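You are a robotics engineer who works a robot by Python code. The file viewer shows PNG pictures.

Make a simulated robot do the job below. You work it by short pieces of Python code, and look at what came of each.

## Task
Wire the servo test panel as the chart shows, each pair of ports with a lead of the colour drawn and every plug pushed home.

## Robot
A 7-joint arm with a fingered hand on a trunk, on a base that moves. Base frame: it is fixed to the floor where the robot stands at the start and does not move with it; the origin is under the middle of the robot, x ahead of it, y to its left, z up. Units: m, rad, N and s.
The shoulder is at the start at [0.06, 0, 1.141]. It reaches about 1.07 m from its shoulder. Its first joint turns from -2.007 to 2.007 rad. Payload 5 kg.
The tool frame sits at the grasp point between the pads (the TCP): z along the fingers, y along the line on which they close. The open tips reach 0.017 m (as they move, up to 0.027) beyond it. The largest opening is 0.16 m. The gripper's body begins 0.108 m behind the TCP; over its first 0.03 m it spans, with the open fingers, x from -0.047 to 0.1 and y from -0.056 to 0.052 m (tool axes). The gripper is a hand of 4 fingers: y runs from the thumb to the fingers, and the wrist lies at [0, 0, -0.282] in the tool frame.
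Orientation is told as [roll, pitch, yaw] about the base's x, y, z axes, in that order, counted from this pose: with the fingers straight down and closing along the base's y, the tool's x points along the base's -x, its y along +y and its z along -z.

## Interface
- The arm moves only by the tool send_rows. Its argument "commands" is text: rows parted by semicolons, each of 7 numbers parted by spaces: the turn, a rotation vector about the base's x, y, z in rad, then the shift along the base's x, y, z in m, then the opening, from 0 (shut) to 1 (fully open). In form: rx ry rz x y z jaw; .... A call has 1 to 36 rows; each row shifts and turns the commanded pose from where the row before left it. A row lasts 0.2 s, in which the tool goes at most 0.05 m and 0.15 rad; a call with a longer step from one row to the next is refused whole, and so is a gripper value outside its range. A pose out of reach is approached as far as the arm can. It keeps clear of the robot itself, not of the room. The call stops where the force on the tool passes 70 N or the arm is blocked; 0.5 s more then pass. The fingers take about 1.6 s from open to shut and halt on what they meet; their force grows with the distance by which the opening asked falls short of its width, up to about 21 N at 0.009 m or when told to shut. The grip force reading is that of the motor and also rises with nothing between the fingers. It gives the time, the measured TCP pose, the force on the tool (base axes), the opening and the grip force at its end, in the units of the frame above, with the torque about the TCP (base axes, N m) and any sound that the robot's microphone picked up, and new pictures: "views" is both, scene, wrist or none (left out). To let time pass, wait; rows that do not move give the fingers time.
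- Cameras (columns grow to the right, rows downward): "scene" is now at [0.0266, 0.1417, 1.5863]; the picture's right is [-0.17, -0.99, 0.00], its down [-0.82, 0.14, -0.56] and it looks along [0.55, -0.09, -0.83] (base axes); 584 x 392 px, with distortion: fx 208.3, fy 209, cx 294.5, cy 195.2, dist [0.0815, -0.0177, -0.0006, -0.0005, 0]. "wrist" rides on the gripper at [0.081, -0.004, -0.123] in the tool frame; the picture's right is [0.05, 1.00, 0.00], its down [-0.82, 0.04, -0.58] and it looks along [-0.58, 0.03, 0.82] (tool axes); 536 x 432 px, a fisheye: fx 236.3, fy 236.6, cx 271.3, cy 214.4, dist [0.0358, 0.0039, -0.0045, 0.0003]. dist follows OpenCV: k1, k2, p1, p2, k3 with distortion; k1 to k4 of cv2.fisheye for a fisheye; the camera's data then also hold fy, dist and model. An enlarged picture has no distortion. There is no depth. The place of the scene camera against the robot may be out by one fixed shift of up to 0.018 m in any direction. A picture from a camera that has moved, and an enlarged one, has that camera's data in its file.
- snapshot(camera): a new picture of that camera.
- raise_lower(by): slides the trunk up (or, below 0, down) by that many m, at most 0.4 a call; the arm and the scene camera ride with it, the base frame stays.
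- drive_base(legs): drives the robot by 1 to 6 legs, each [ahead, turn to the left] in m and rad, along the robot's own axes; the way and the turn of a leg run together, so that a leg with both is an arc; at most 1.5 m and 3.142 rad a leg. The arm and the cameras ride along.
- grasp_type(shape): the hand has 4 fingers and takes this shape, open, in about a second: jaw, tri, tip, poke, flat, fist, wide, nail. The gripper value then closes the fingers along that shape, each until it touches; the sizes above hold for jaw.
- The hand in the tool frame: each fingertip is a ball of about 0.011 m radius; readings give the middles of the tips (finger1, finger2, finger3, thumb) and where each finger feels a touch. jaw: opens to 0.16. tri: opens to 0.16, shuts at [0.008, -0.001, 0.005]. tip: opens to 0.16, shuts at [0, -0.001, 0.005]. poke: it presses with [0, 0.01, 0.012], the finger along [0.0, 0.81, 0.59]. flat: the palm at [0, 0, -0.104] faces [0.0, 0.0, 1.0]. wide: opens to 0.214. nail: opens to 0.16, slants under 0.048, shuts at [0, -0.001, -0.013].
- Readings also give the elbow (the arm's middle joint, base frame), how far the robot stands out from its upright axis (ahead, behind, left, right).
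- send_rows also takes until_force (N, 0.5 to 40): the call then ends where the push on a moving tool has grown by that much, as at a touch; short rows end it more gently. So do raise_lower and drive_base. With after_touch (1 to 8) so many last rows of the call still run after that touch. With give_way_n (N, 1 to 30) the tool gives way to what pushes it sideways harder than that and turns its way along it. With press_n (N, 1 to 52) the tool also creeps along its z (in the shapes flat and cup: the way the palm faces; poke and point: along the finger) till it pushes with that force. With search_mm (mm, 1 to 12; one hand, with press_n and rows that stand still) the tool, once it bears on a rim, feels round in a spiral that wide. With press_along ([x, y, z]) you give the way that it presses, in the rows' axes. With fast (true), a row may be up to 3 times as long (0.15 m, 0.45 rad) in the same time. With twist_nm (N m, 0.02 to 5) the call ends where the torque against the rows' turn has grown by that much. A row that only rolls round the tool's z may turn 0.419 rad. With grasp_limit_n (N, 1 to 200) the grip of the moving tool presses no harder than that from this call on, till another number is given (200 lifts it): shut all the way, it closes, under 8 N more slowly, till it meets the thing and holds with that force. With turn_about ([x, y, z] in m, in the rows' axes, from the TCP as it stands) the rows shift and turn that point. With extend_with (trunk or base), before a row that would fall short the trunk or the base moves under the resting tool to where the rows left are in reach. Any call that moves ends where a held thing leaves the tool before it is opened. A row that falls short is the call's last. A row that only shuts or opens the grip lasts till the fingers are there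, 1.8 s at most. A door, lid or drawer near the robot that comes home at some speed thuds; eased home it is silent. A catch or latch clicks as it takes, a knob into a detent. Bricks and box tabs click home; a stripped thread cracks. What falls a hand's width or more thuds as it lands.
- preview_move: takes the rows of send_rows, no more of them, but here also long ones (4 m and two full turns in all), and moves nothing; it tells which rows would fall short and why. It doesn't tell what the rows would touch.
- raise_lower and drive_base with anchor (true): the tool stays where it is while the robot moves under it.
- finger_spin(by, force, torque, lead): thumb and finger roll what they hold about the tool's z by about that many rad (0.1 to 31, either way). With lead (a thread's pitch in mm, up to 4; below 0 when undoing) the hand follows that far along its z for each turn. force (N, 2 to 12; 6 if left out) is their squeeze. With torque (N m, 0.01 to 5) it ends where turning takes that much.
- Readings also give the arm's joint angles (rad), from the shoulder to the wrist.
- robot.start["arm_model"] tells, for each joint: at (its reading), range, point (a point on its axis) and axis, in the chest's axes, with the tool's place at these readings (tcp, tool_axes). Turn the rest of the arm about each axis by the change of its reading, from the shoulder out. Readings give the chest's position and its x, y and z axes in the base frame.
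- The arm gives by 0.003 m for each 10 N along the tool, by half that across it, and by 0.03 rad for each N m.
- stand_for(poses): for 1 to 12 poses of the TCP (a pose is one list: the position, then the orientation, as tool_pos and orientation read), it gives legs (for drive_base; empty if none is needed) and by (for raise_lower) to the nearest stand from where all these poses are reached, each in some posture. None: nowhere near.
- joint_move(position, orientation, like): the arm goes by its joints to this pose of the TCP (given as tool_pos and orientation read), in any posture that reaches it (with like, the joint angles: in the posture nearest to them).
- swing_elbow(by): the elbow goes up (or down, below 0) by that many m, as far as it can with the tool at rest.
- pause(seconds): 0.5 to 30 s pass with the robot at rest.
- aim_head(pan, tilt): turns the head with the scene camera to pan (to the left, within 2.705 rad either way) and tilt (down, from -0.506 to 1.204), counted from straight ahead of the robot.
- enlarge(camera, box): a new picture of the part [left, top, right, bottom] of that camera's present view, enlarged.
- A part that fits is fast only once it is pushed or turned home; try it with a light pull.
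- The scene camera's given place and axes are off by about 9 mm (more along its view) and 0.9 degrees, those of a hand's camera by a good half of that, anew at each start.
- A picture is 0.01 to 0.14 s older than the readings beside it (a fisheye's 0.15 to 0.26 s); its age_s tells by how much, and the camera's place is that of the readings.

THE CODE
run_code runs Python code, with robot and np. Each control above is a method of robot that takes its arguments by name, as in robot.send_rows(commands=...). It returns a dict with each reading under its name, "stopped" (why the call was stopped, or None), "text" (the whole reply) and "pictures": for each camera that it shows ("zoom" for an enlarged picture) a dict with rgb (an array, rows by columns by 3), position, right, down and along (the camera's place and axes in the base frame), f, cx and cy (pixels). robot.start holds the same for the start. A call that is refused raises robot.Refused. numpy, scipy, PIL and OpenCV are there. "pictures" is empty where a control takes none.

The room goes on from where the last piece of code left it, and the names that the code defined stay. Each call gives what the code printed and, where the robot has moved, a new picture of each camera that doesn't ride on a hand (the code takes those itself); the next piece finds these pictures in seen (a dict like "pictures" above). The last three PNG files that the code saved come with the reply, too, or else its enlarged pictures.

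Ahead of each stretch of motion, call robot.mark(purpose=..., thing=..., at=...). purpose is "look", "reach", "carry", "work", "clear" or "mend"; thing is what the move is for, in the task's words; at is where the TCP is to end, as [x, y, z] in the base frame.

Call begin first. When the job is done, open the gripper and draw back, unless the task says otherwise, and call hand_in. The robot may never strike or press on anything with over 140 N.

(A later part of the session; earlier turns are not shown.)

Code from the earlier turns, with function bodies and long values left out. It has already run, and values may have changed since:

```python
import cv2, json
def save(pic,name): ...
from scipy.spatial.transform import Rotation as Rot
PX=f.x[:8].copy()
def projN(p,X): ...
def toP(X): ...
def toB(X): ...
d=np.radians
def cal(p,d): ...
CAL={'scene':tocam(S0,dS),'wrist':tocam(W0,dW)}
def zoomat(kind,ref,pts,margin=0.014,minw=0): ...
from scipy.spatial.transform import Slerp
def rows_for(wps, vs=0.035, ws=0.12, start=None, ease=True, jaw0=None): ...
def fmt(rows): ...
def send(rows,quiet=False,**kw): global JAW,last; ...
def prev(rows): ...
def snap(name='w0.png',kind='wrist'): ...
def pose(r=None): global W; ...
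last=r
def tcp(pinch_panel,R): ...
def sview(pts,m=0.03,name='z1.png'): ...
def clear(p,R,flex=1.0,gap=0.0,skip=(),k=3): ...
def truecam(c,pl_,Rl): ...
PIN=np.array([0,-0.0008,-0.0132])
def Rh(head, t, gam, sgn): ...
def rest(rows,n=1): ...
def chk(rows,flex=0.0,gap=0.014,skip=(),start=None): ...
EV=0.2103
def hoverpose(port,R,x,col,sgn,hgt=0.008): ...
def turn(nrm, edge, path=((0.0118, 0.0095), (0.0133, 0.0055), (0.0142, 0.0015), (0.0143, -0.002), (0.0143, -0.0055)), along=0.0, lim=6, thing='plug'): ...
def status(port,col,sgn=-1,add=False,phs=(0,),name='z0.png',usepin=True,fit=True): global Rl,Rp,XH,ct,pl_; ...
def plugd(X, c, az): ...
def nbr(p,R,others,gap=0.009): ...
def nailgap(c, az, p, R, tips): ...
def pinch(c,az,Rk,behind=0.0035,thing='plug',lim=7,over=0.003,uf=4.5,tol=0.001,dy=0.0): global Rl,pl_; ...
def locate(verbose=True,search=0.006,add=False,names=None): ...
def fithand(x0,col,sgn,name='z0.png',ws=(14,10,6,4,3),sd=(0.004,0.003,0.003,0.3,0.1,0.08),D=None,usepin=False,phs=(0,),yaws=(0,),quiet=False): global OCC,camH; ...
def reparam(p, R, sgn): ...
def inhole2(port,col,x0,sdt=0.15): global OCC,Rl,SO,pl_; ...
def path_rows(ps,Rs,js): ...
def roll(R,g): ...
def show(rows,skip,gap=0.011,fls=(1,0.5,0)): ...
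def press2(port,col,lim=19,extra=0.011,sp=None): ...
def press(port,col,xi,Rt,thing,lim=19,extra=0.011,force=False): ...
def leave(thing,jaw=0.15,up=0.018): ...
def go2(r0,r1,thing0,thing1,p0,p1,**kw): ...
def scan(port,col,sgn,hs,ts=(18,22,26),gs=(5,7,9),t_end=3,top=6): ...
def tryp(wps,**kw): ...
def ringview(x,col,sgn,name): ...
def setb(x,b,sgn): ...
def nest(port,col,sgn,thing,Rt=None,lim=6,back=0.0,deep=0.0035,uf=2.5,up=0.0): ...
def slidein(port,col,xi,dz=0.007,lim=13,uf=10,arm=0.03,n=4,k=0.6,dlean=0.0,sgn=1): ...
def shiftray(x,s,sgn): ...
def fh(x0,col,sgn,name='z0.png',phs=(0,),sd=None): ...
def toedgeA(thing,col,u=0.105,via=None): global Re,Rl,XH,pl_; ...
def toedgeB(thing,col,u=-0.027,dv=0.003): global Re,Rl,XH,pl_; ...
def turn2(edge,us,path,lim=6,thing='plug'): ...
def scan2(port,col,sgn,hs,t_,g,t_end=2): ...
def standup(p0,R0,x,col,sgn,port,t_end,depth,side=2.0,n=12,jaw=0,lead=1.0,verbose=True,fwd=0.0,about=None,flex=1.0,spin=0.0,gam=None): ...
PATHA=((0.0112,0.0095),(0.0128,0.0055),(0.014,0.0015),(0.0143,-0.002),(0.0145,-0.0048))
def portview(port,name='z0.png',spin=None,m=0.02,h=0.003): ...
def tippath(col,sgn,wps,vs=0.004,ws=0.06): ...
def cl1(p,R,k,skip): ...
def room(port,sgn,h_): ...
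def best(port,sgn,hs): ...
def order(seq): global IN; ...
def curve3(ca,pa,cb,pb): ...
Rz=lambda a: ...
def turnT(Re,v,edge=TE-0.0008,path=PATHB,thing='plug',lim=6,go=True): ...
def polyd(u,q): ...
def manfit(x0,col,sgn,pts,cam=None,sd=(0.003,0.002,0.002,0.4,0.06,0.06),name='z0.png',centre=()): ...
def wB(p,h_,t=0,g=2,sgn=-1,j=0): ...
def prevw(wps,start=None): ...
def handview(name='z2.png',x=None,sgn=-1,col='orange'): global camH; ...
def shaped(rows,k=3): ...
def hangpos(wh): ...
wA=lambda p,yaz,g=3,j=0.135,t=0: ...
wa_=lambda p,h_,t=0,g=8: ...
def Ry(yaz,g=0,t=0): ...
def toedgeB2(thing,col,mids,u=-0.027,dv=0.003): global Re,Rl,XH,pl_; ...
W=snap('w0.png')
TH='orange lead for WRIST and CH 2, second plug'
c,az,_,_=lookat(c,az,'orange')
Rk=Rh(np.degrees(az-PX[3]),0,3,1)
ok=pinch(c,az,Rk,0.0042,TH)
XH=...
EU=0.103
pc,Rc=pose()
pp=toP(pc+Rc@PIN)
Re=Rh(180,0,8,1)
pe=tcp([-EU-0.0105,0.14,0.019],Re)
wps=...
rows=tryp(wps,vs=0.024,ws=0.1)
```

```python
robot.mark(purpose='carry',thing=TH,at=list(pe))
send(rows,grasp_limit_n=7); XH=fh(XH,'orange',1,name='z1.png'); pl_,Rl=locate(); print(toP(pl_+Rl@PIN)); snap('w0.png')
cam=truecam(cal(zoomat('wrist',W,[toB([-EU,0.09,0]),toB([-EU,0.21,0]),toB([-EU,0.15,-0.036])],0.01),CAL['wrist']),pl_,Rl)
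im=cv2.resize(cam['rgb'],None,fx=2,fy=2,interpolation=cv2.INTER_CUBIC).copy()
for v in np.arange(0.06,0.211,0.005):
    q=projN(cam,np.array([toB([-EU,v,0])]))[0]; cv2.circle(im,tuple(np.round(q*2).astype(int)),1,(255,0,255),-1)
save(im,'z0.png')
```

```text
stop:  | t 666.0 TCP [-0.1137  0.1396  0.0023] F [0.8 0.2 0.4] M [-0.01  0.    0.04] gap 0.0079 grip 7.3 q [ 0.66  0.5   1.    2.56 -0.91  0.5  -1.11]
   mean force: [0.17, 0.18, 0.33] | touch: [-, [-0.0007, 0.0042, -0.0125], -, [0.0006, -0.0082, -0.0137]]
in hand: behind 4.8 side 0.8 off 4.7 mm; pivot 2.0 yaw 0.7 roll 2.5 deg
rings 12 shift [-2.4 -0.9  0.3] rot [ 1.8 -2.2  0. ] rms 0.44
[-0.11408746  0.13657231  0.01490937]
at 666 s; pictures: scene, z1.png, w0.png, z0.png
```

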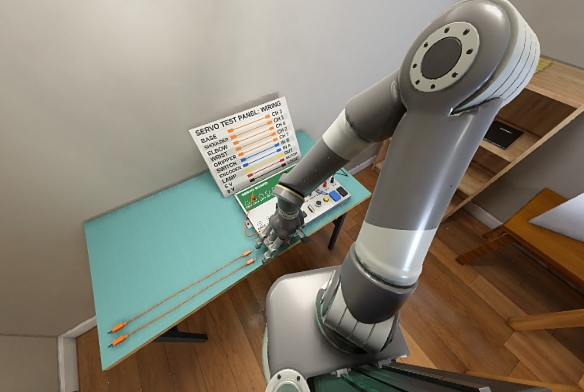

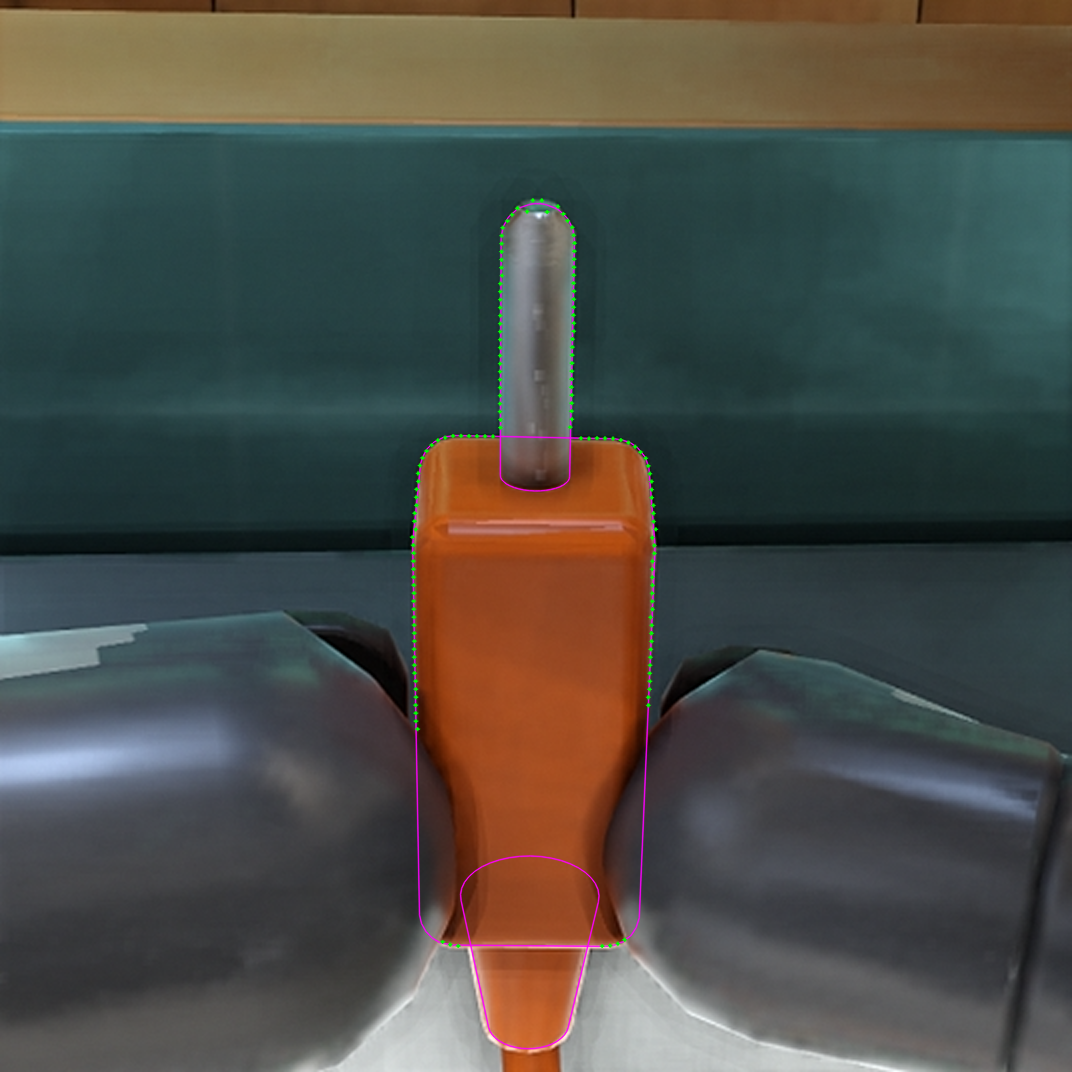

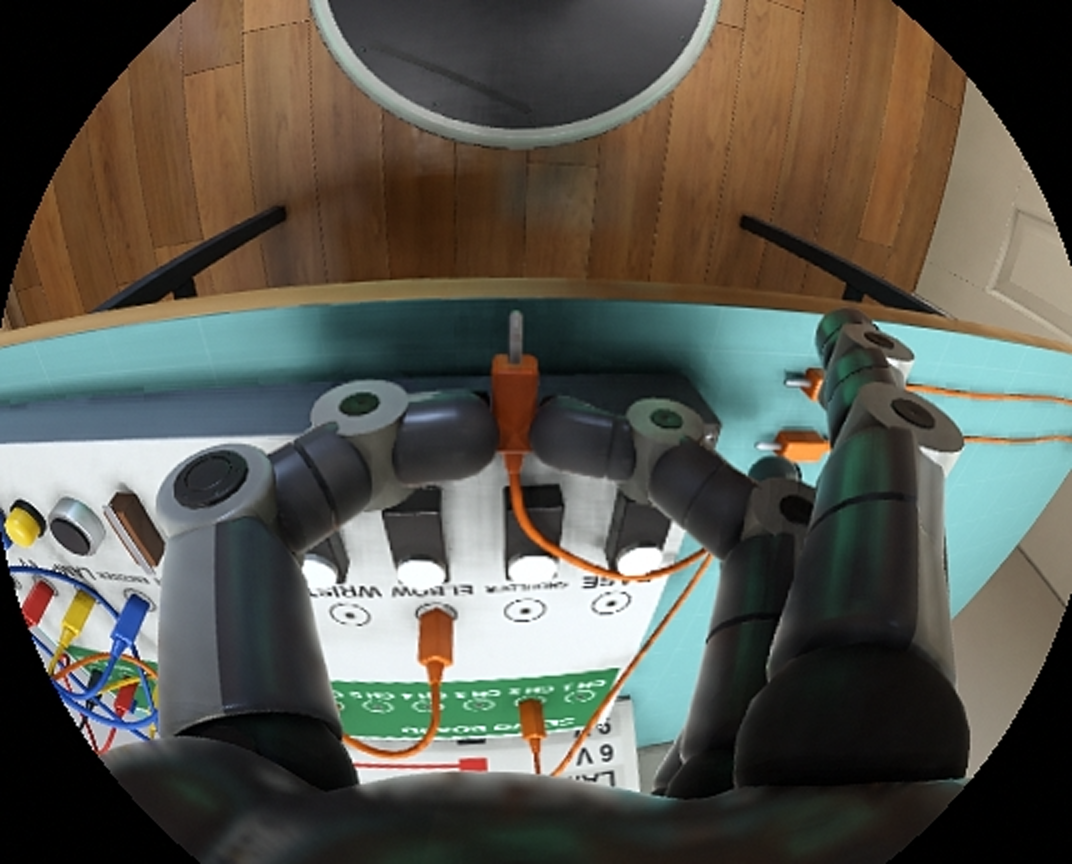

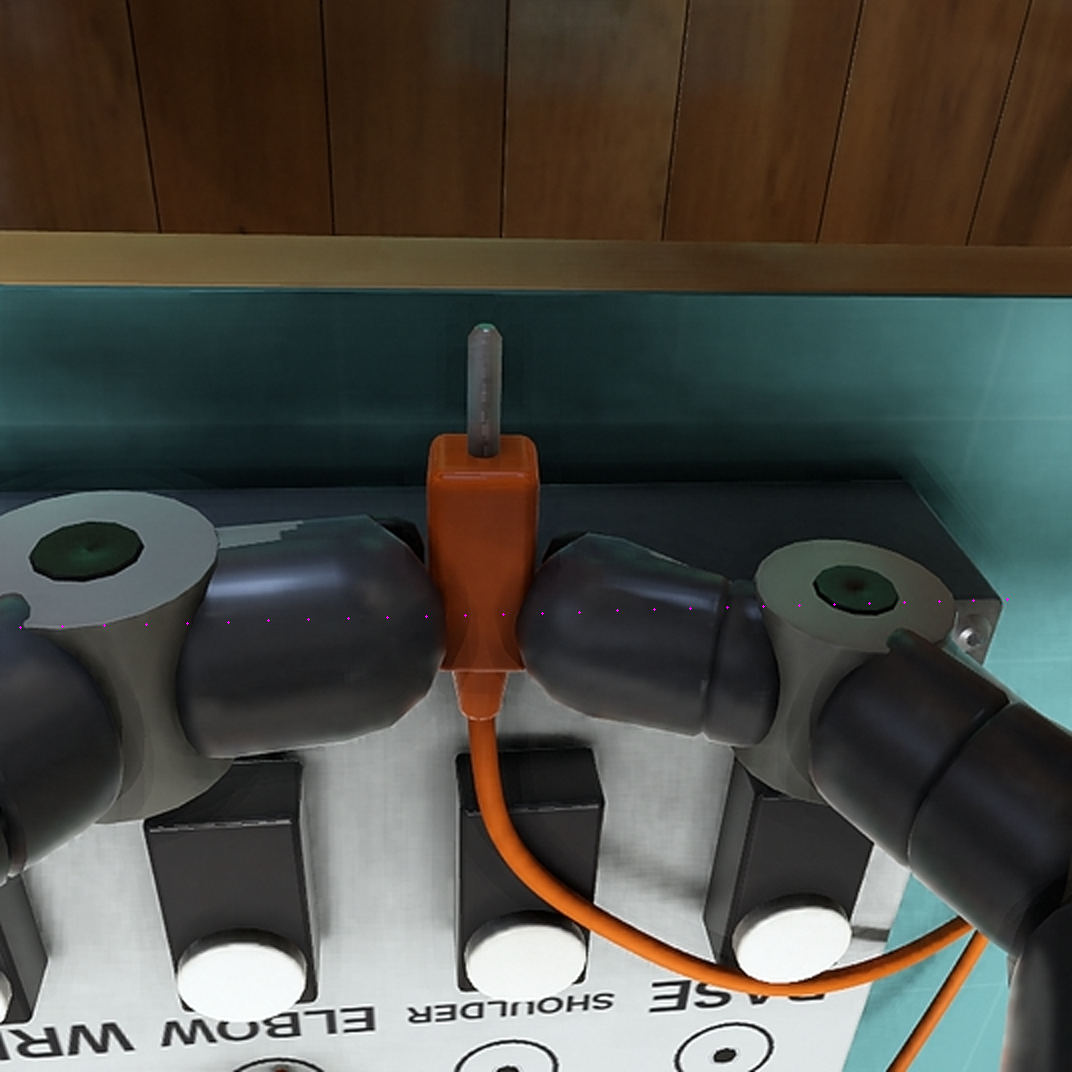

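```python
camA=truecam(cal(zoomat('wrist',W,[toB([-EU,0.21,0]),toB([-EU,0.21,-0.036]),toB([-EU,0.19,0])],0.01),CAL['wrist']),pl_,Rl)
camB=truecam(cal(zoomat('wrist',W,[toB([-EU,0.03,0]),toB([-EU,0.03,-0.036]),toB([-EU,0.0,0])],0.01),CAL['wrist']),pl_,Rl)
for cam,nm_ in((camA,'z0.png'),(camB,'z1.png')):
    im=cv2.resize(cam['rgb'],None,fx=2,fy=2,interpolation=cv2.INTER_CUBIC).copy()
    for v in np.r_[np.arange(-0.05,0.2103,0.002),EV]:
        for w in (0,-0.036):
            q=projN(cam,np.array([toB([-EU,v,w])]))[0]; cv2.circle(im,tuple(np.round(q*2).astype(int)),1,(255,0,255),-1)
    save(im,nm_)
```

```text
at 666 s; pictures: z0.png, z1.png
```

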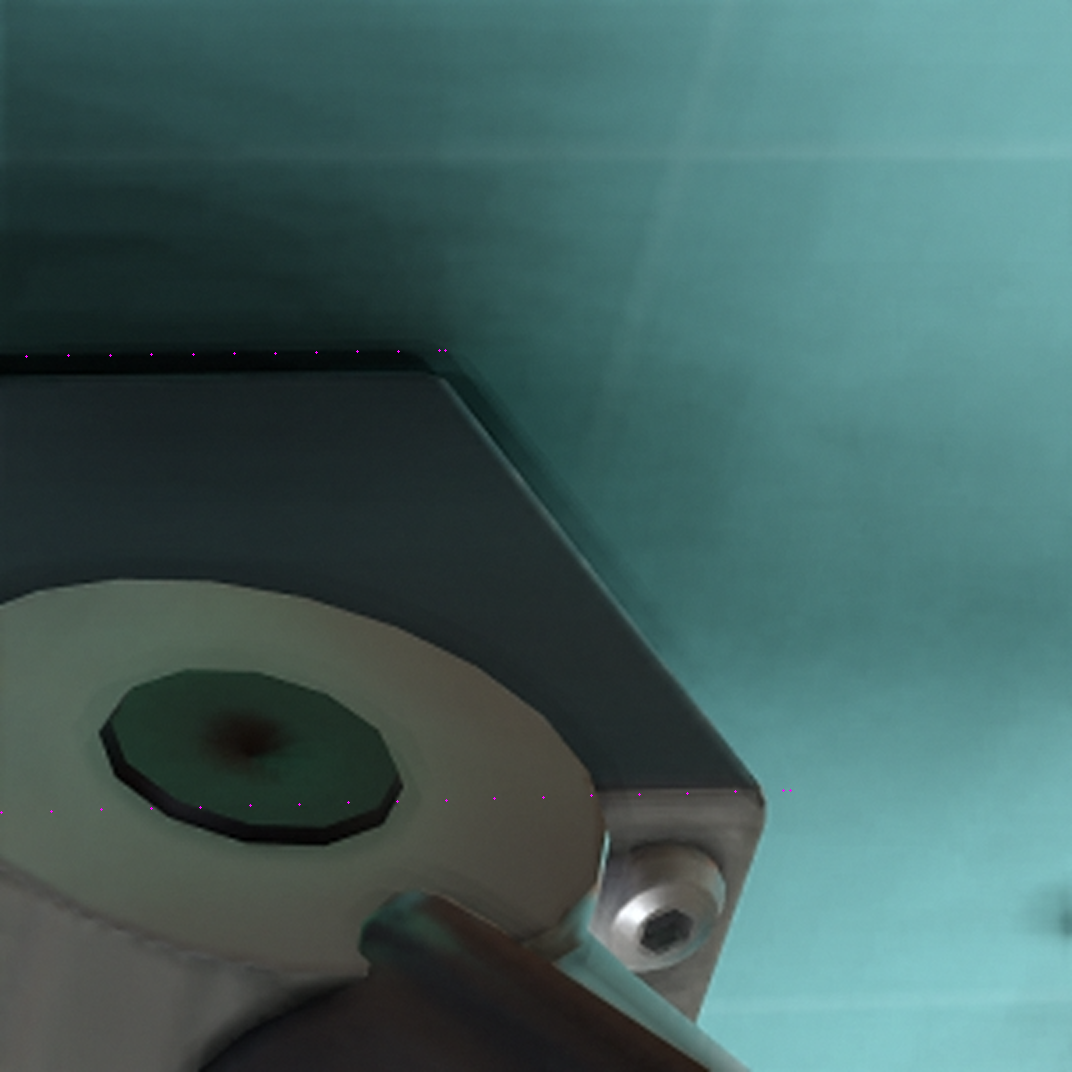

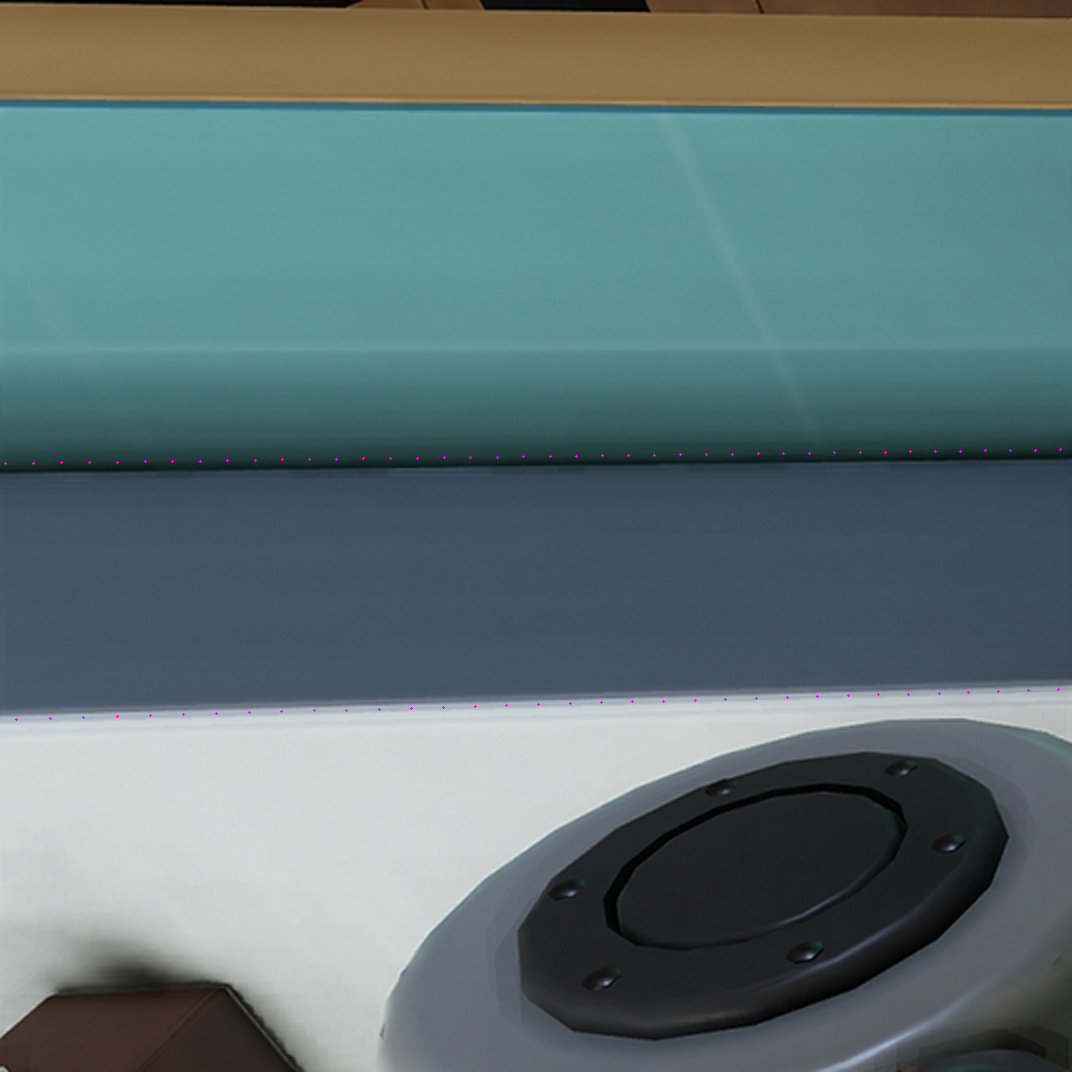

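```python
EU=0.1035
turn(180,EU,path=PATHA,along=-0.002,thing=TH)
XH=fh([0.0045,0,0.0055,d(45),0,d(2)],'orange',1,phs=(-8,0,8)); pl_,Rl=locate(); print(toP(pl_+Rl@PIN)); snap('w0.png')
```

```text
n 7 clear [('thumb/panel', -0.2), ('thumb/panel', 1.0), ('thumb/panel', 1.3)] end thumb/panel 1.5
stop:  | t 666.9 TCP [-0.1131  0.1419 -0.0038] F [-0.1 -0.4 -0.1] M [-0.01 -0.08 -0.04] gap 0.008 grip 6.0 q [ 0.63  0.51  0.97  2.56 -0.92  0.48 -1.08]
   touch: [-, [0.0001, 0.0036, -0.0116], -, [0.0006, -0.0082, -0.014]] | out of reach, approached as far as the arm can: row 2 (row 2: joint 4 at its end (1 is at the shoulder); short by 0.005 m and 0.0 rad)
in hand: behind 6.3 side 0.8 off -0.1 mm; pivot 38.1 yaw 1.1 roll 1.7 deg
rings 11 shift [-0.9 -0.8 -0.2] rot [-0.6  0.  -0.7] rms 0.22
[-0.11403584  0.13940433  0.00965514]
at 667 s; pictures: scene, z0.png, w0.png
```

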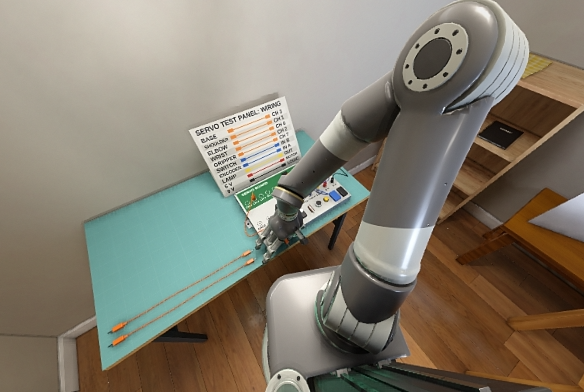

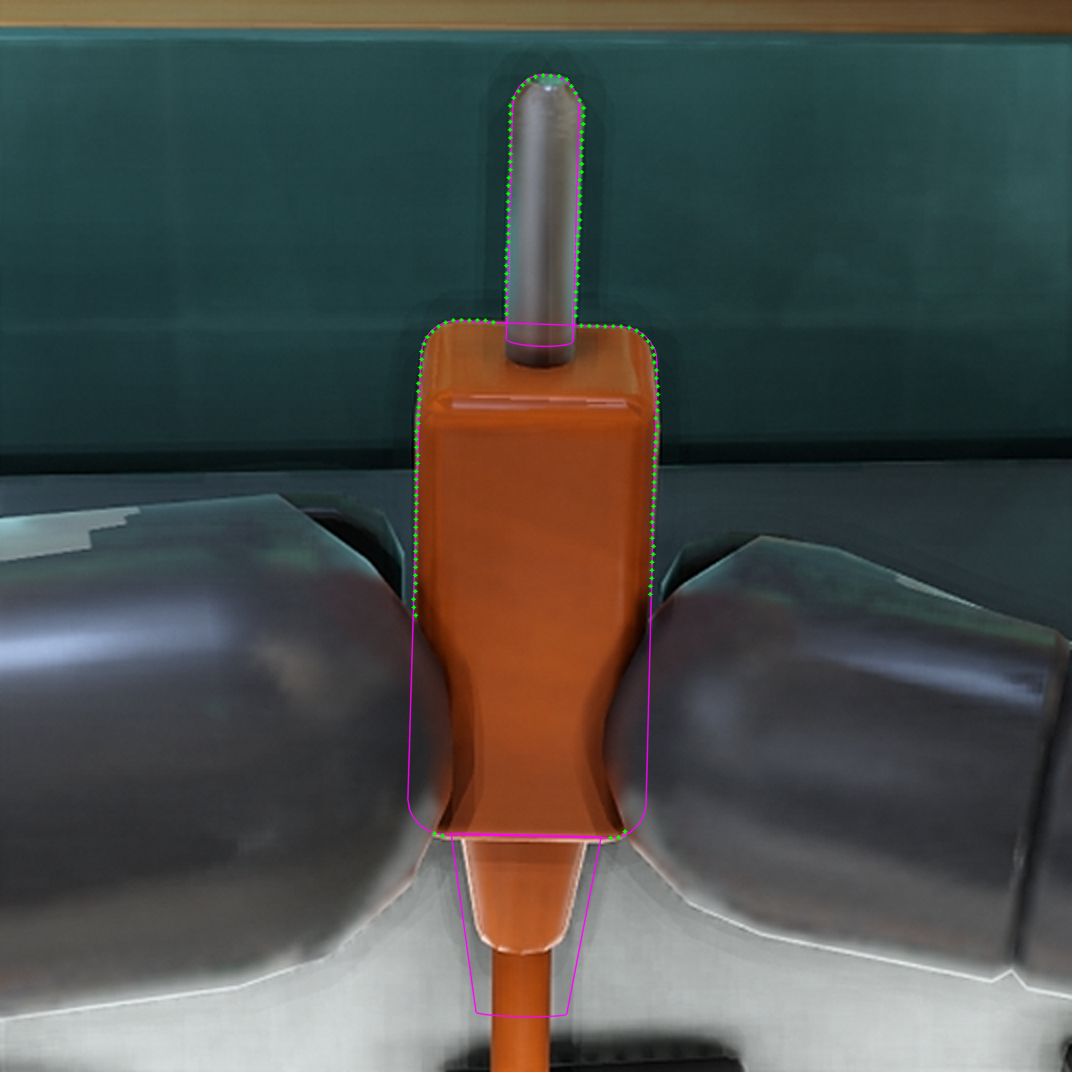

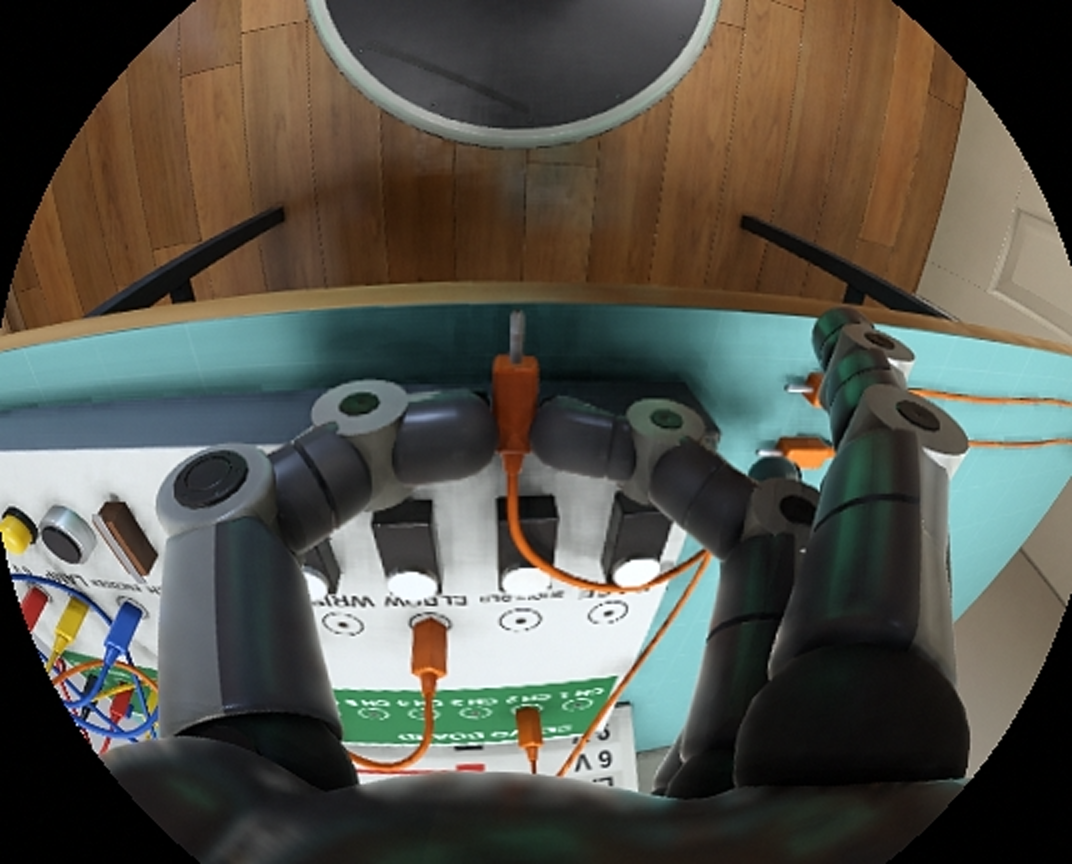

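```python
pc,Rc=pose(); wr=pc+Rc@[0,0,-0.282]; print(wr,last['chest position'],last['trunk travel left (down, up)'],last['robot x, y, heading'],last['elbow'])
am=robot.start['arm_model']; print(am)
Re=Rh(180,0,8,1)
for t_,g in ((0,8),(-2,8),(-3,8),(0,6),(0,10)):
    R=Rh(180,t_,g,1); p=tcp([-EU-0.0145,0.14,-0.0048],R); print(t_,g,(p+R@[0,0,-0.282]).round(3),[(a,float(b)) for a,b in clear(p,R,k=3)]); prevw([(p,R,0)])
```

```text
[ 0.48482265 -0.09805108  1.13367632] [0.1294, -0.1271, 1.1439] [-0.753, 0.237] [0.1254, -0.1274, -0.156] [0.3582, -0.2605, 1.4694]
{'at': [0.58102, 0.08622, 0.32323, 1.93574, -0.40282, 1.32645, -2.18899], 'range': [[-1.95477, 1.95477], [-0.31416, 2.70526], [-2.56563, 2.56563], [0.03491, 2.56563], [-2.86234, 2.86234], [-2.86234, 2.86234], [-3.00197, 3.00197]], 'point': [[0.06, 0.0, -0.0999], [0.06, 0.0, 0.0001], [0.0683, -0.0055, 0.1157], [0.1259, -0.0283, 0.3823], [0.2522, -0.0612, 0.3636], [0.4861, -0.1199, 0.2482], [0.4861, -0.1199, 0.1782]], 'axis': [[0.0, 0.0, -1.0], [0.5489, 0.8359, 0.0], [0.0719, -0.0473, 0.9963], [0.2559, 0.9663, 0.0274], [0.8749, -0.2194, -0.4317], [0.5018, 0.7056, -0.5002], [-0.0001, 0.0, -1.0]], 'slides': [False, False, False, False, False, False, False], 'tcp': [0.4861, -0.1199, -0.0335], 'tool_axes': [[-1.0, 0.0, 0.0001], [0.0, 1.0, 0.0], [-0.0001, 0.0, -1.0]]}
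0 8 [ 0.48  -0.104  1.119] [('thumb/panel', 1.4), ('finger/panel', 4.0), ('nail/panel', 7.5)]
every row is in reach
fingertips at the last pose, as now bent (base frame): [[0.415, 0.018, 0.85], [0.466, -0.056, 0.853], [0.473, 0.033, 0.849], [0.475, -0.086, 0.852]]
-2 8 [ 0.489 -0.101  1.118] [('thumb/panel', 1.1), ('finger/panel', 4.0), ('nail/panel', 7.9)]
every row is in reach
fingertips at the last pose, as now bent (base frame): [[0.414, 0.018, 0.851], [0.466, -0.056, 0.853], [0.472, 0.033, 0.848], [0.475, -0.086, 0.852]]
-3 8 [ 0.494 -0.1    1.118] [('thumb/panel', 0.9), ('finger/panel', 3.9), ('nail/panel', 8.1)]
every row is in reach
fingertips at the last pose, as now bent (base frame): [[0.414, 0.018, 0.852], [0.466, -0.056, 0.853], [0.472, 0.033, 0.847], [0.475, -0.086, 0.852]]
0 6 [ 0.478 -0.095  1.12 ] [('thumb/panel', 1.4), ('finger/panel', 4.0), ('nail/panel', 7.5)]
would fall short: row 1 (row 1: joint 4 at its end (1 is at the shoulder); short by 0.008 m and 0.017 rad; the last pose is in reach with the trunk moved by 0.05 m; with extend_with the robot looks for a place from which the rows are in reach)
fingertips at the last pose, as now bent (base frame): [[0.415, 0.018, 0.847], [0.466, -0.056, 0.853], [0.473, 0.033, 0.845], [0.475, -0.086, 0.852]]
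0 10 [ 0.483 -0.113  1.117] [('thumb/panel', 1.4), ('finger/panel', 4.0), ('nail/panel', 7.5)]
every row is in reach
fingertips at the last pose, as now bent (base frame): [[0.415, 0.019, 0.853], [0.466, -0.056, 0.854], [0.473, 0.033, 0.852], [0.475, -0.086, 0.851]]
at 667 s; pictures: scene
```

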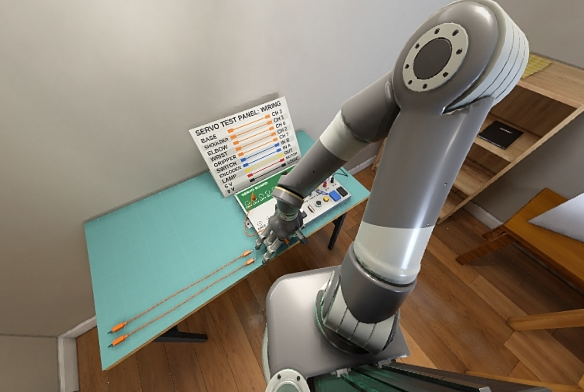

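```python
def turnF(path,Rt,v,lim=6,thing='plug',extra=0.0003,go=True):
    pp=toP(pl_+Rl@PIN); pts=[np.array([-EU-o-extra,v,w]) for o,w in path if w<pp[2]-0.001]; n=len(pts)
    sl=Slerp([0,1],Rot.from_matrix(np.array([Rl,Rt]))); Rs=[Rl]+[sl(min(1,(i+1)/1.5)).as_matrix() for i in range(n)]
    ps=[pl_]+[tcp(p,R) for p,R in zip(pts,Rs[1:])]; rows=rest(path_rows(ps,Rs,np.zeros(n)),2); chk(rows,flex=1,gap=0,start=(pl_,Rl))
    t=robot.preview_move(commands=fmt(rows))['text']; print(t[:60])
    if not go or 'every row' not in t: return rows
    robot.mark(purpose='work',thing=thing,at=list(pose()[0]+rows[:,3:6].sum(0))); return send(rows,grasp_limit_n=lim,until_force=7)
turnF(PATHA,Rh(180,-3,8.5,1),0.1385,thing=TH)
XH=fh([0.0045,0,0.0055,d(47),0,d(2)],'orange',1,phs=(-8,0,8)); pl_,Rl=locate(); print(toP(pl_+Rl@PIN)); snap('w0.png')
```

```text
n 6 clear [('thumb/panel', 0.0), ('thumb/panel', 1.0), ('thumb/panel', 1.2)] end thumb/panel 1.2
every row is in reach
fingertips at the last pose, as now be
stop:  | t 668.3 TCP [-0.119   0.1414 -0.0183] F [-0.9  0.8  0.5] M [ 0.01 -0.04 -0.01] gap 0.0066 grip 6.1 q [ 0.61  0.58  0.92  2.53 -0.94  0.52 -1.12]
   mean force: [-0.4, -0.22, 0.52] | touch: [-, [-0.0001, 0.0039, -0.0086], -, [0.0008, -0.0074, -0.0099]]
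in hand: behind 5.1 side 0.9 off 5.4 mm; pivot 46.2 yaw 2.3 roll 2.6 deg
rings 10 shift [-1.6 -1.2 -0. ] rot [ 1.8 -0.6 -3.2] rms 0.38
[-0.11998649  0.13847072 -0.0046073 ]
at 668 s; pictures: scene, z0.png, w0.png
```

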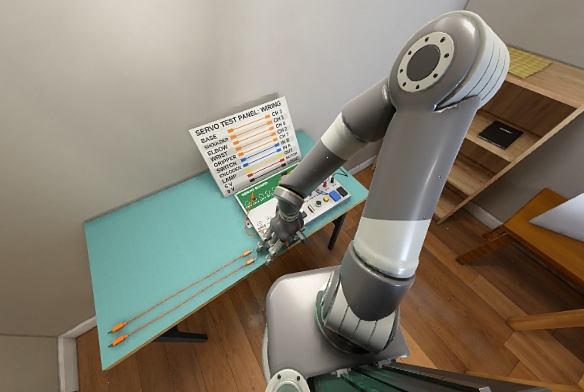

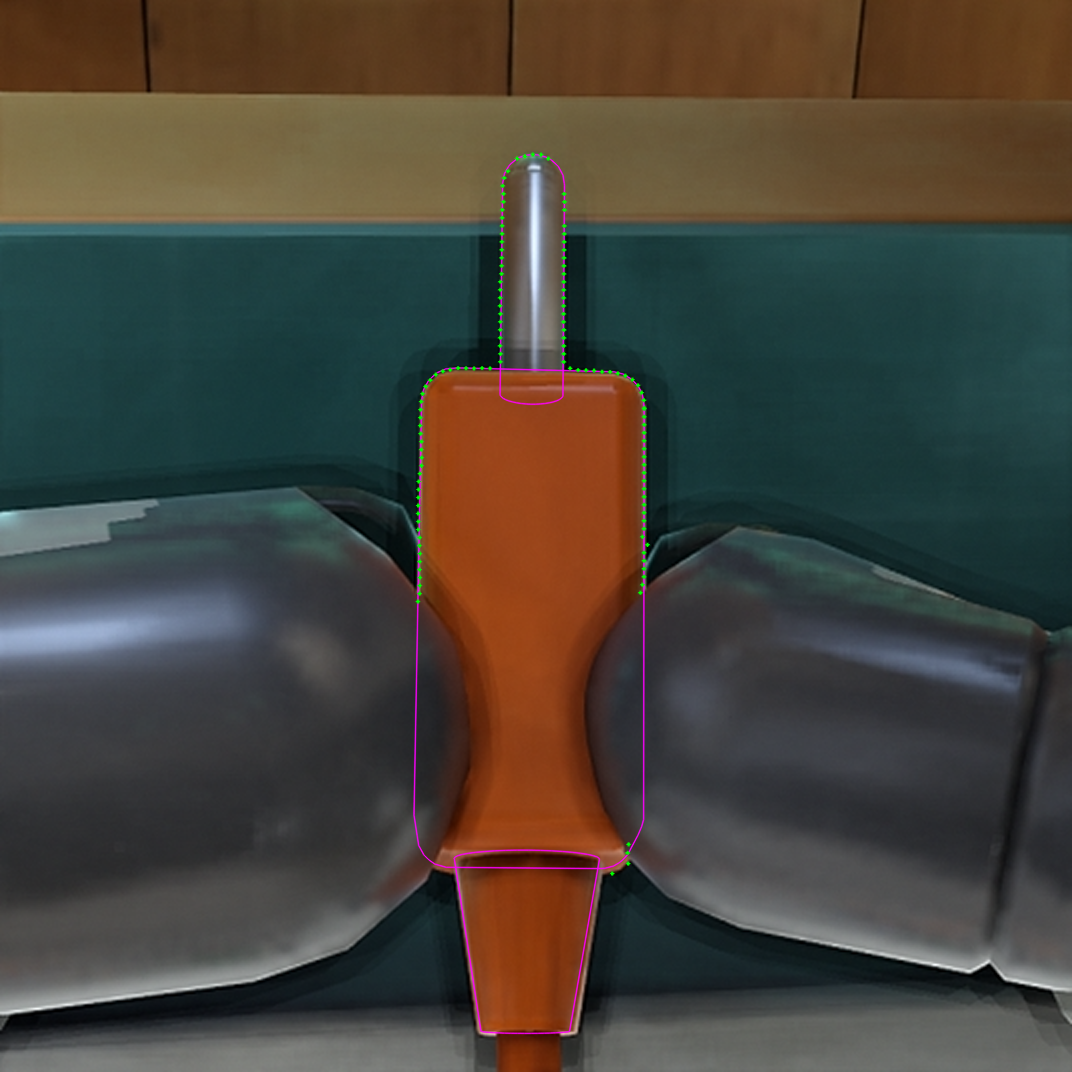

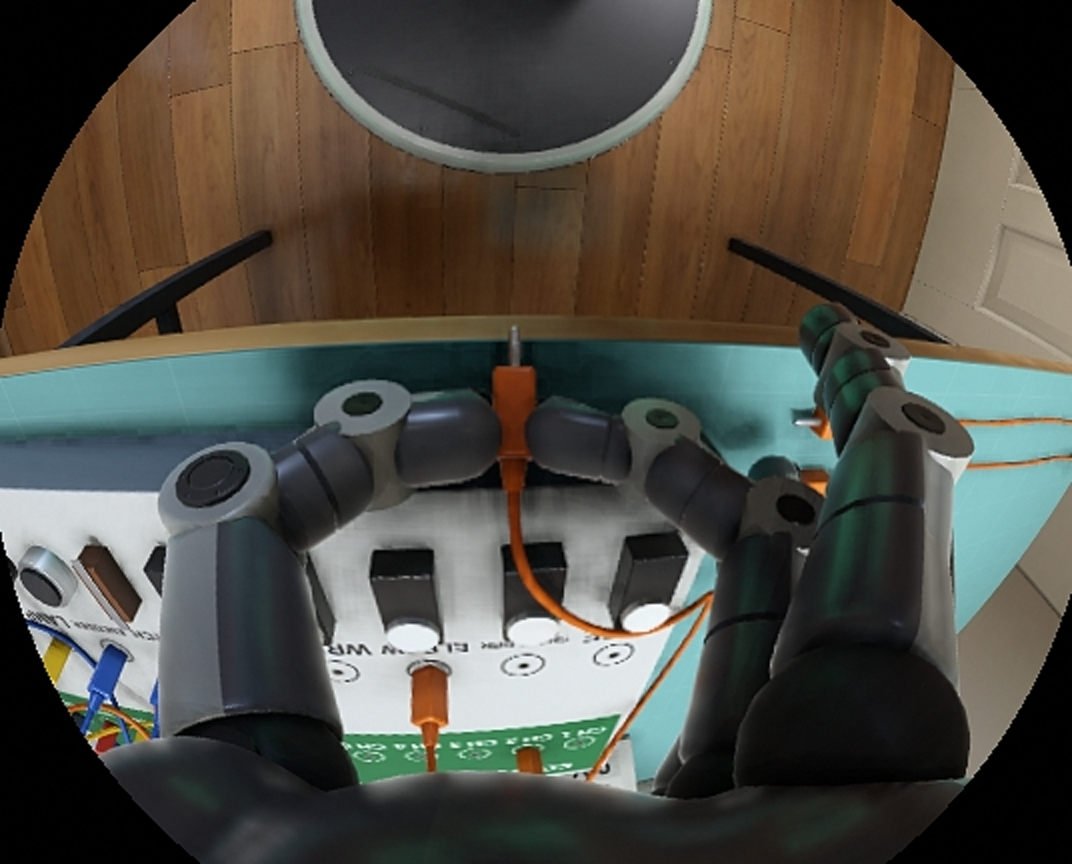

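```python
scan2('WRIST','orange',1,(115,120,125,130,135,140),27,10)
```

```text
115 nest [('thumb/parts', 2.3), ('outer+1/panel', 7.7)] in [('outer+1/panel', 0.8), ('outer-1/panel', 2.9)] open [('outer+1/CH2', -0.7)] [('thumb/parts', 1.8)] press [('outer+1/panel', 8.9)]
120 nest [('thumb/parts', 5.6), ('outer+1/panel', 7.7)] in [('outer+1/panel', 0.8), ('outer-1/panel', 2.9)] open [('thumb/parts', 2.8)] [('thumb/parts', 2.8)] press [('outer+1/panel', 8.9)]
125 nest [('thumb/parts', 6.5), ('outer+1/panel', 7.7)] in [('outer+1/panel', 0.8), ('outer-1/panel', 2.9)] open [('thumb/parts', 3.7)] [('thumb/parts', 3.7)] press [('outer+1/panel', 8.9)]
130 nest [('thumb/parts', 5.9), ('outer+1/panel', 7.7)] in [('outer+1/panel', 0.8), ('outer-1/panel', 2.9)] open [('thumb/parts', 4.5)] [('thumb/parts', 4.5)] press [('outer+1/panel', 8.9)]
135 nest [('thumb/parts', 2.8), ('outer+1/panel', 7.7)] in [('outer+1/panel', 0.8), ('outer-1/panel', 2.9)] open [('outer-1/CH2', -0.7)] [('thumb/parts', 3.8)] press [('outer+1/panel', 8.9)]
140 nest [('thumb/parts', 3.1), ('thumb/GRIPPER', 6.1)] in [('outer+1/panel', 0.8), ('outer-1/panel', 2.9)] open [('outer-1/CH2', -1.3)] [('finger/ELBOW', 2.9)] press [('thumb/GRIPPER', 7.6)]
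at 668 s; pictures: none, as the robot has not moved
```

```python
port='WRIST'; head=126
pc,Rc=pose(); pp=toP(pc+Rc@PIN)
Rp=Rh(head,27,10,1); ph=hoverpose(port,Rp,XH,'orange',1,0.016); php=toP(ph+Rp@PIN); print(php)
R1=Rh(180,-4,9,1)
ra=rows_for([(tcp(pp+[-0.002,0,0.003],R1),R1,0),(tcp(pp+[-0.002,0,0.025],R1),R1,0)],vs=0.01,ease=False)
st=(tcp(pp+[-0.002,0,0.025],R1),R1)
wps=[wa_([-0.105,0.12,0.07],176,-4,10),wa_([-0.07,0.03,0.135],162,2,10),wa_([-0.035,-0.065,0.155],145,10,10),wa_([0.008,0.0,0.115],130,22,10),wa_(php+[0.002,-0.004,0.025],head,27,10),(ph,Rp,0)]
rb=rows_for(wps,vs=0.028,ws=0.1,start=st); rows=rest(np.r_[ra,rb],2); print(len(rows)); prev(rows); chk(rows,flex=1,gap=0)
```

```text
[-0.00029507  0.05674228  0.04648195]
24
every row is in reach
fingertips at the last pose, as now bent (base frame): [[0.654, -0.03, 0.892], [0.614, -0.11, 0.904], [0.693, -0.066, 0.919], [0.596, -0.131, 0.902]]
n 24 clear [('thumb/panel', 3.5), ('thumb/panel', 4.7), ('thumb/panel', 12.2)] end nail/GRIPPER 14.8
at 668 s; pictures: scene
```

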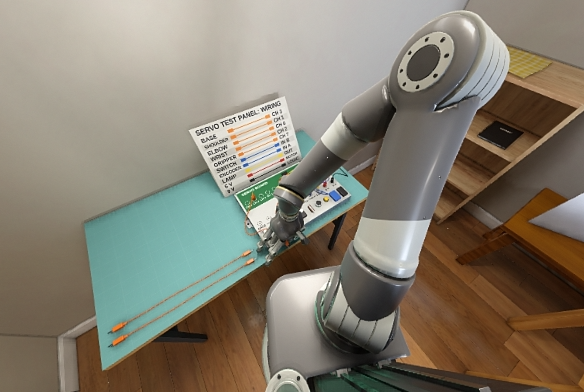

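```python
robot.mark(purpose='carry',thing=TH,at=list(ph))
send(rows,grasp_limit_n=5.2); XH=fh(XH,'orange',1,name='z1.png',phs=(-8,0,8)); status(port,'orange',1,fit=False); snap('w0.png'); portview(port)
```

```text
stop:  | t 673.6 TCP [0.007  0.0534 0.035 ] F [-0.1 -0.5  0.9] M [ 0.   -0.03 -0.01] gap 0.0058 grip 5.0 q [ 0.34  0.39  0.74  2.55 -2.07  0.6   0.98]
   mean force: [0.52, -0.4, -0.46] | touch: [-, [0.0001, 0.0038, -0.0114], -, [0.0, -0.0086, -0.0125]]
in hand: behind 5.0 side 0.6 off 5.1 mm; pivot 45.2 yaw 2.7 roll 2.4 deg
rings 10 shift [ 1.1 -2.6 -1.2] rot [ 0.6  0.  -1.9] rms 0.45
tip centre - hole (mm) [ 0.89 -0.38 15.09] axis [-0.078  0.319 -0.944] off vertical 19.2 [('nail/GRIPPER', 12.9), ('thumb/GRIPPER', 15.7), ('thumb/parts', 17.8)]
at 674 s; pictures: scene, z1.png, w0.png, z0.png
```

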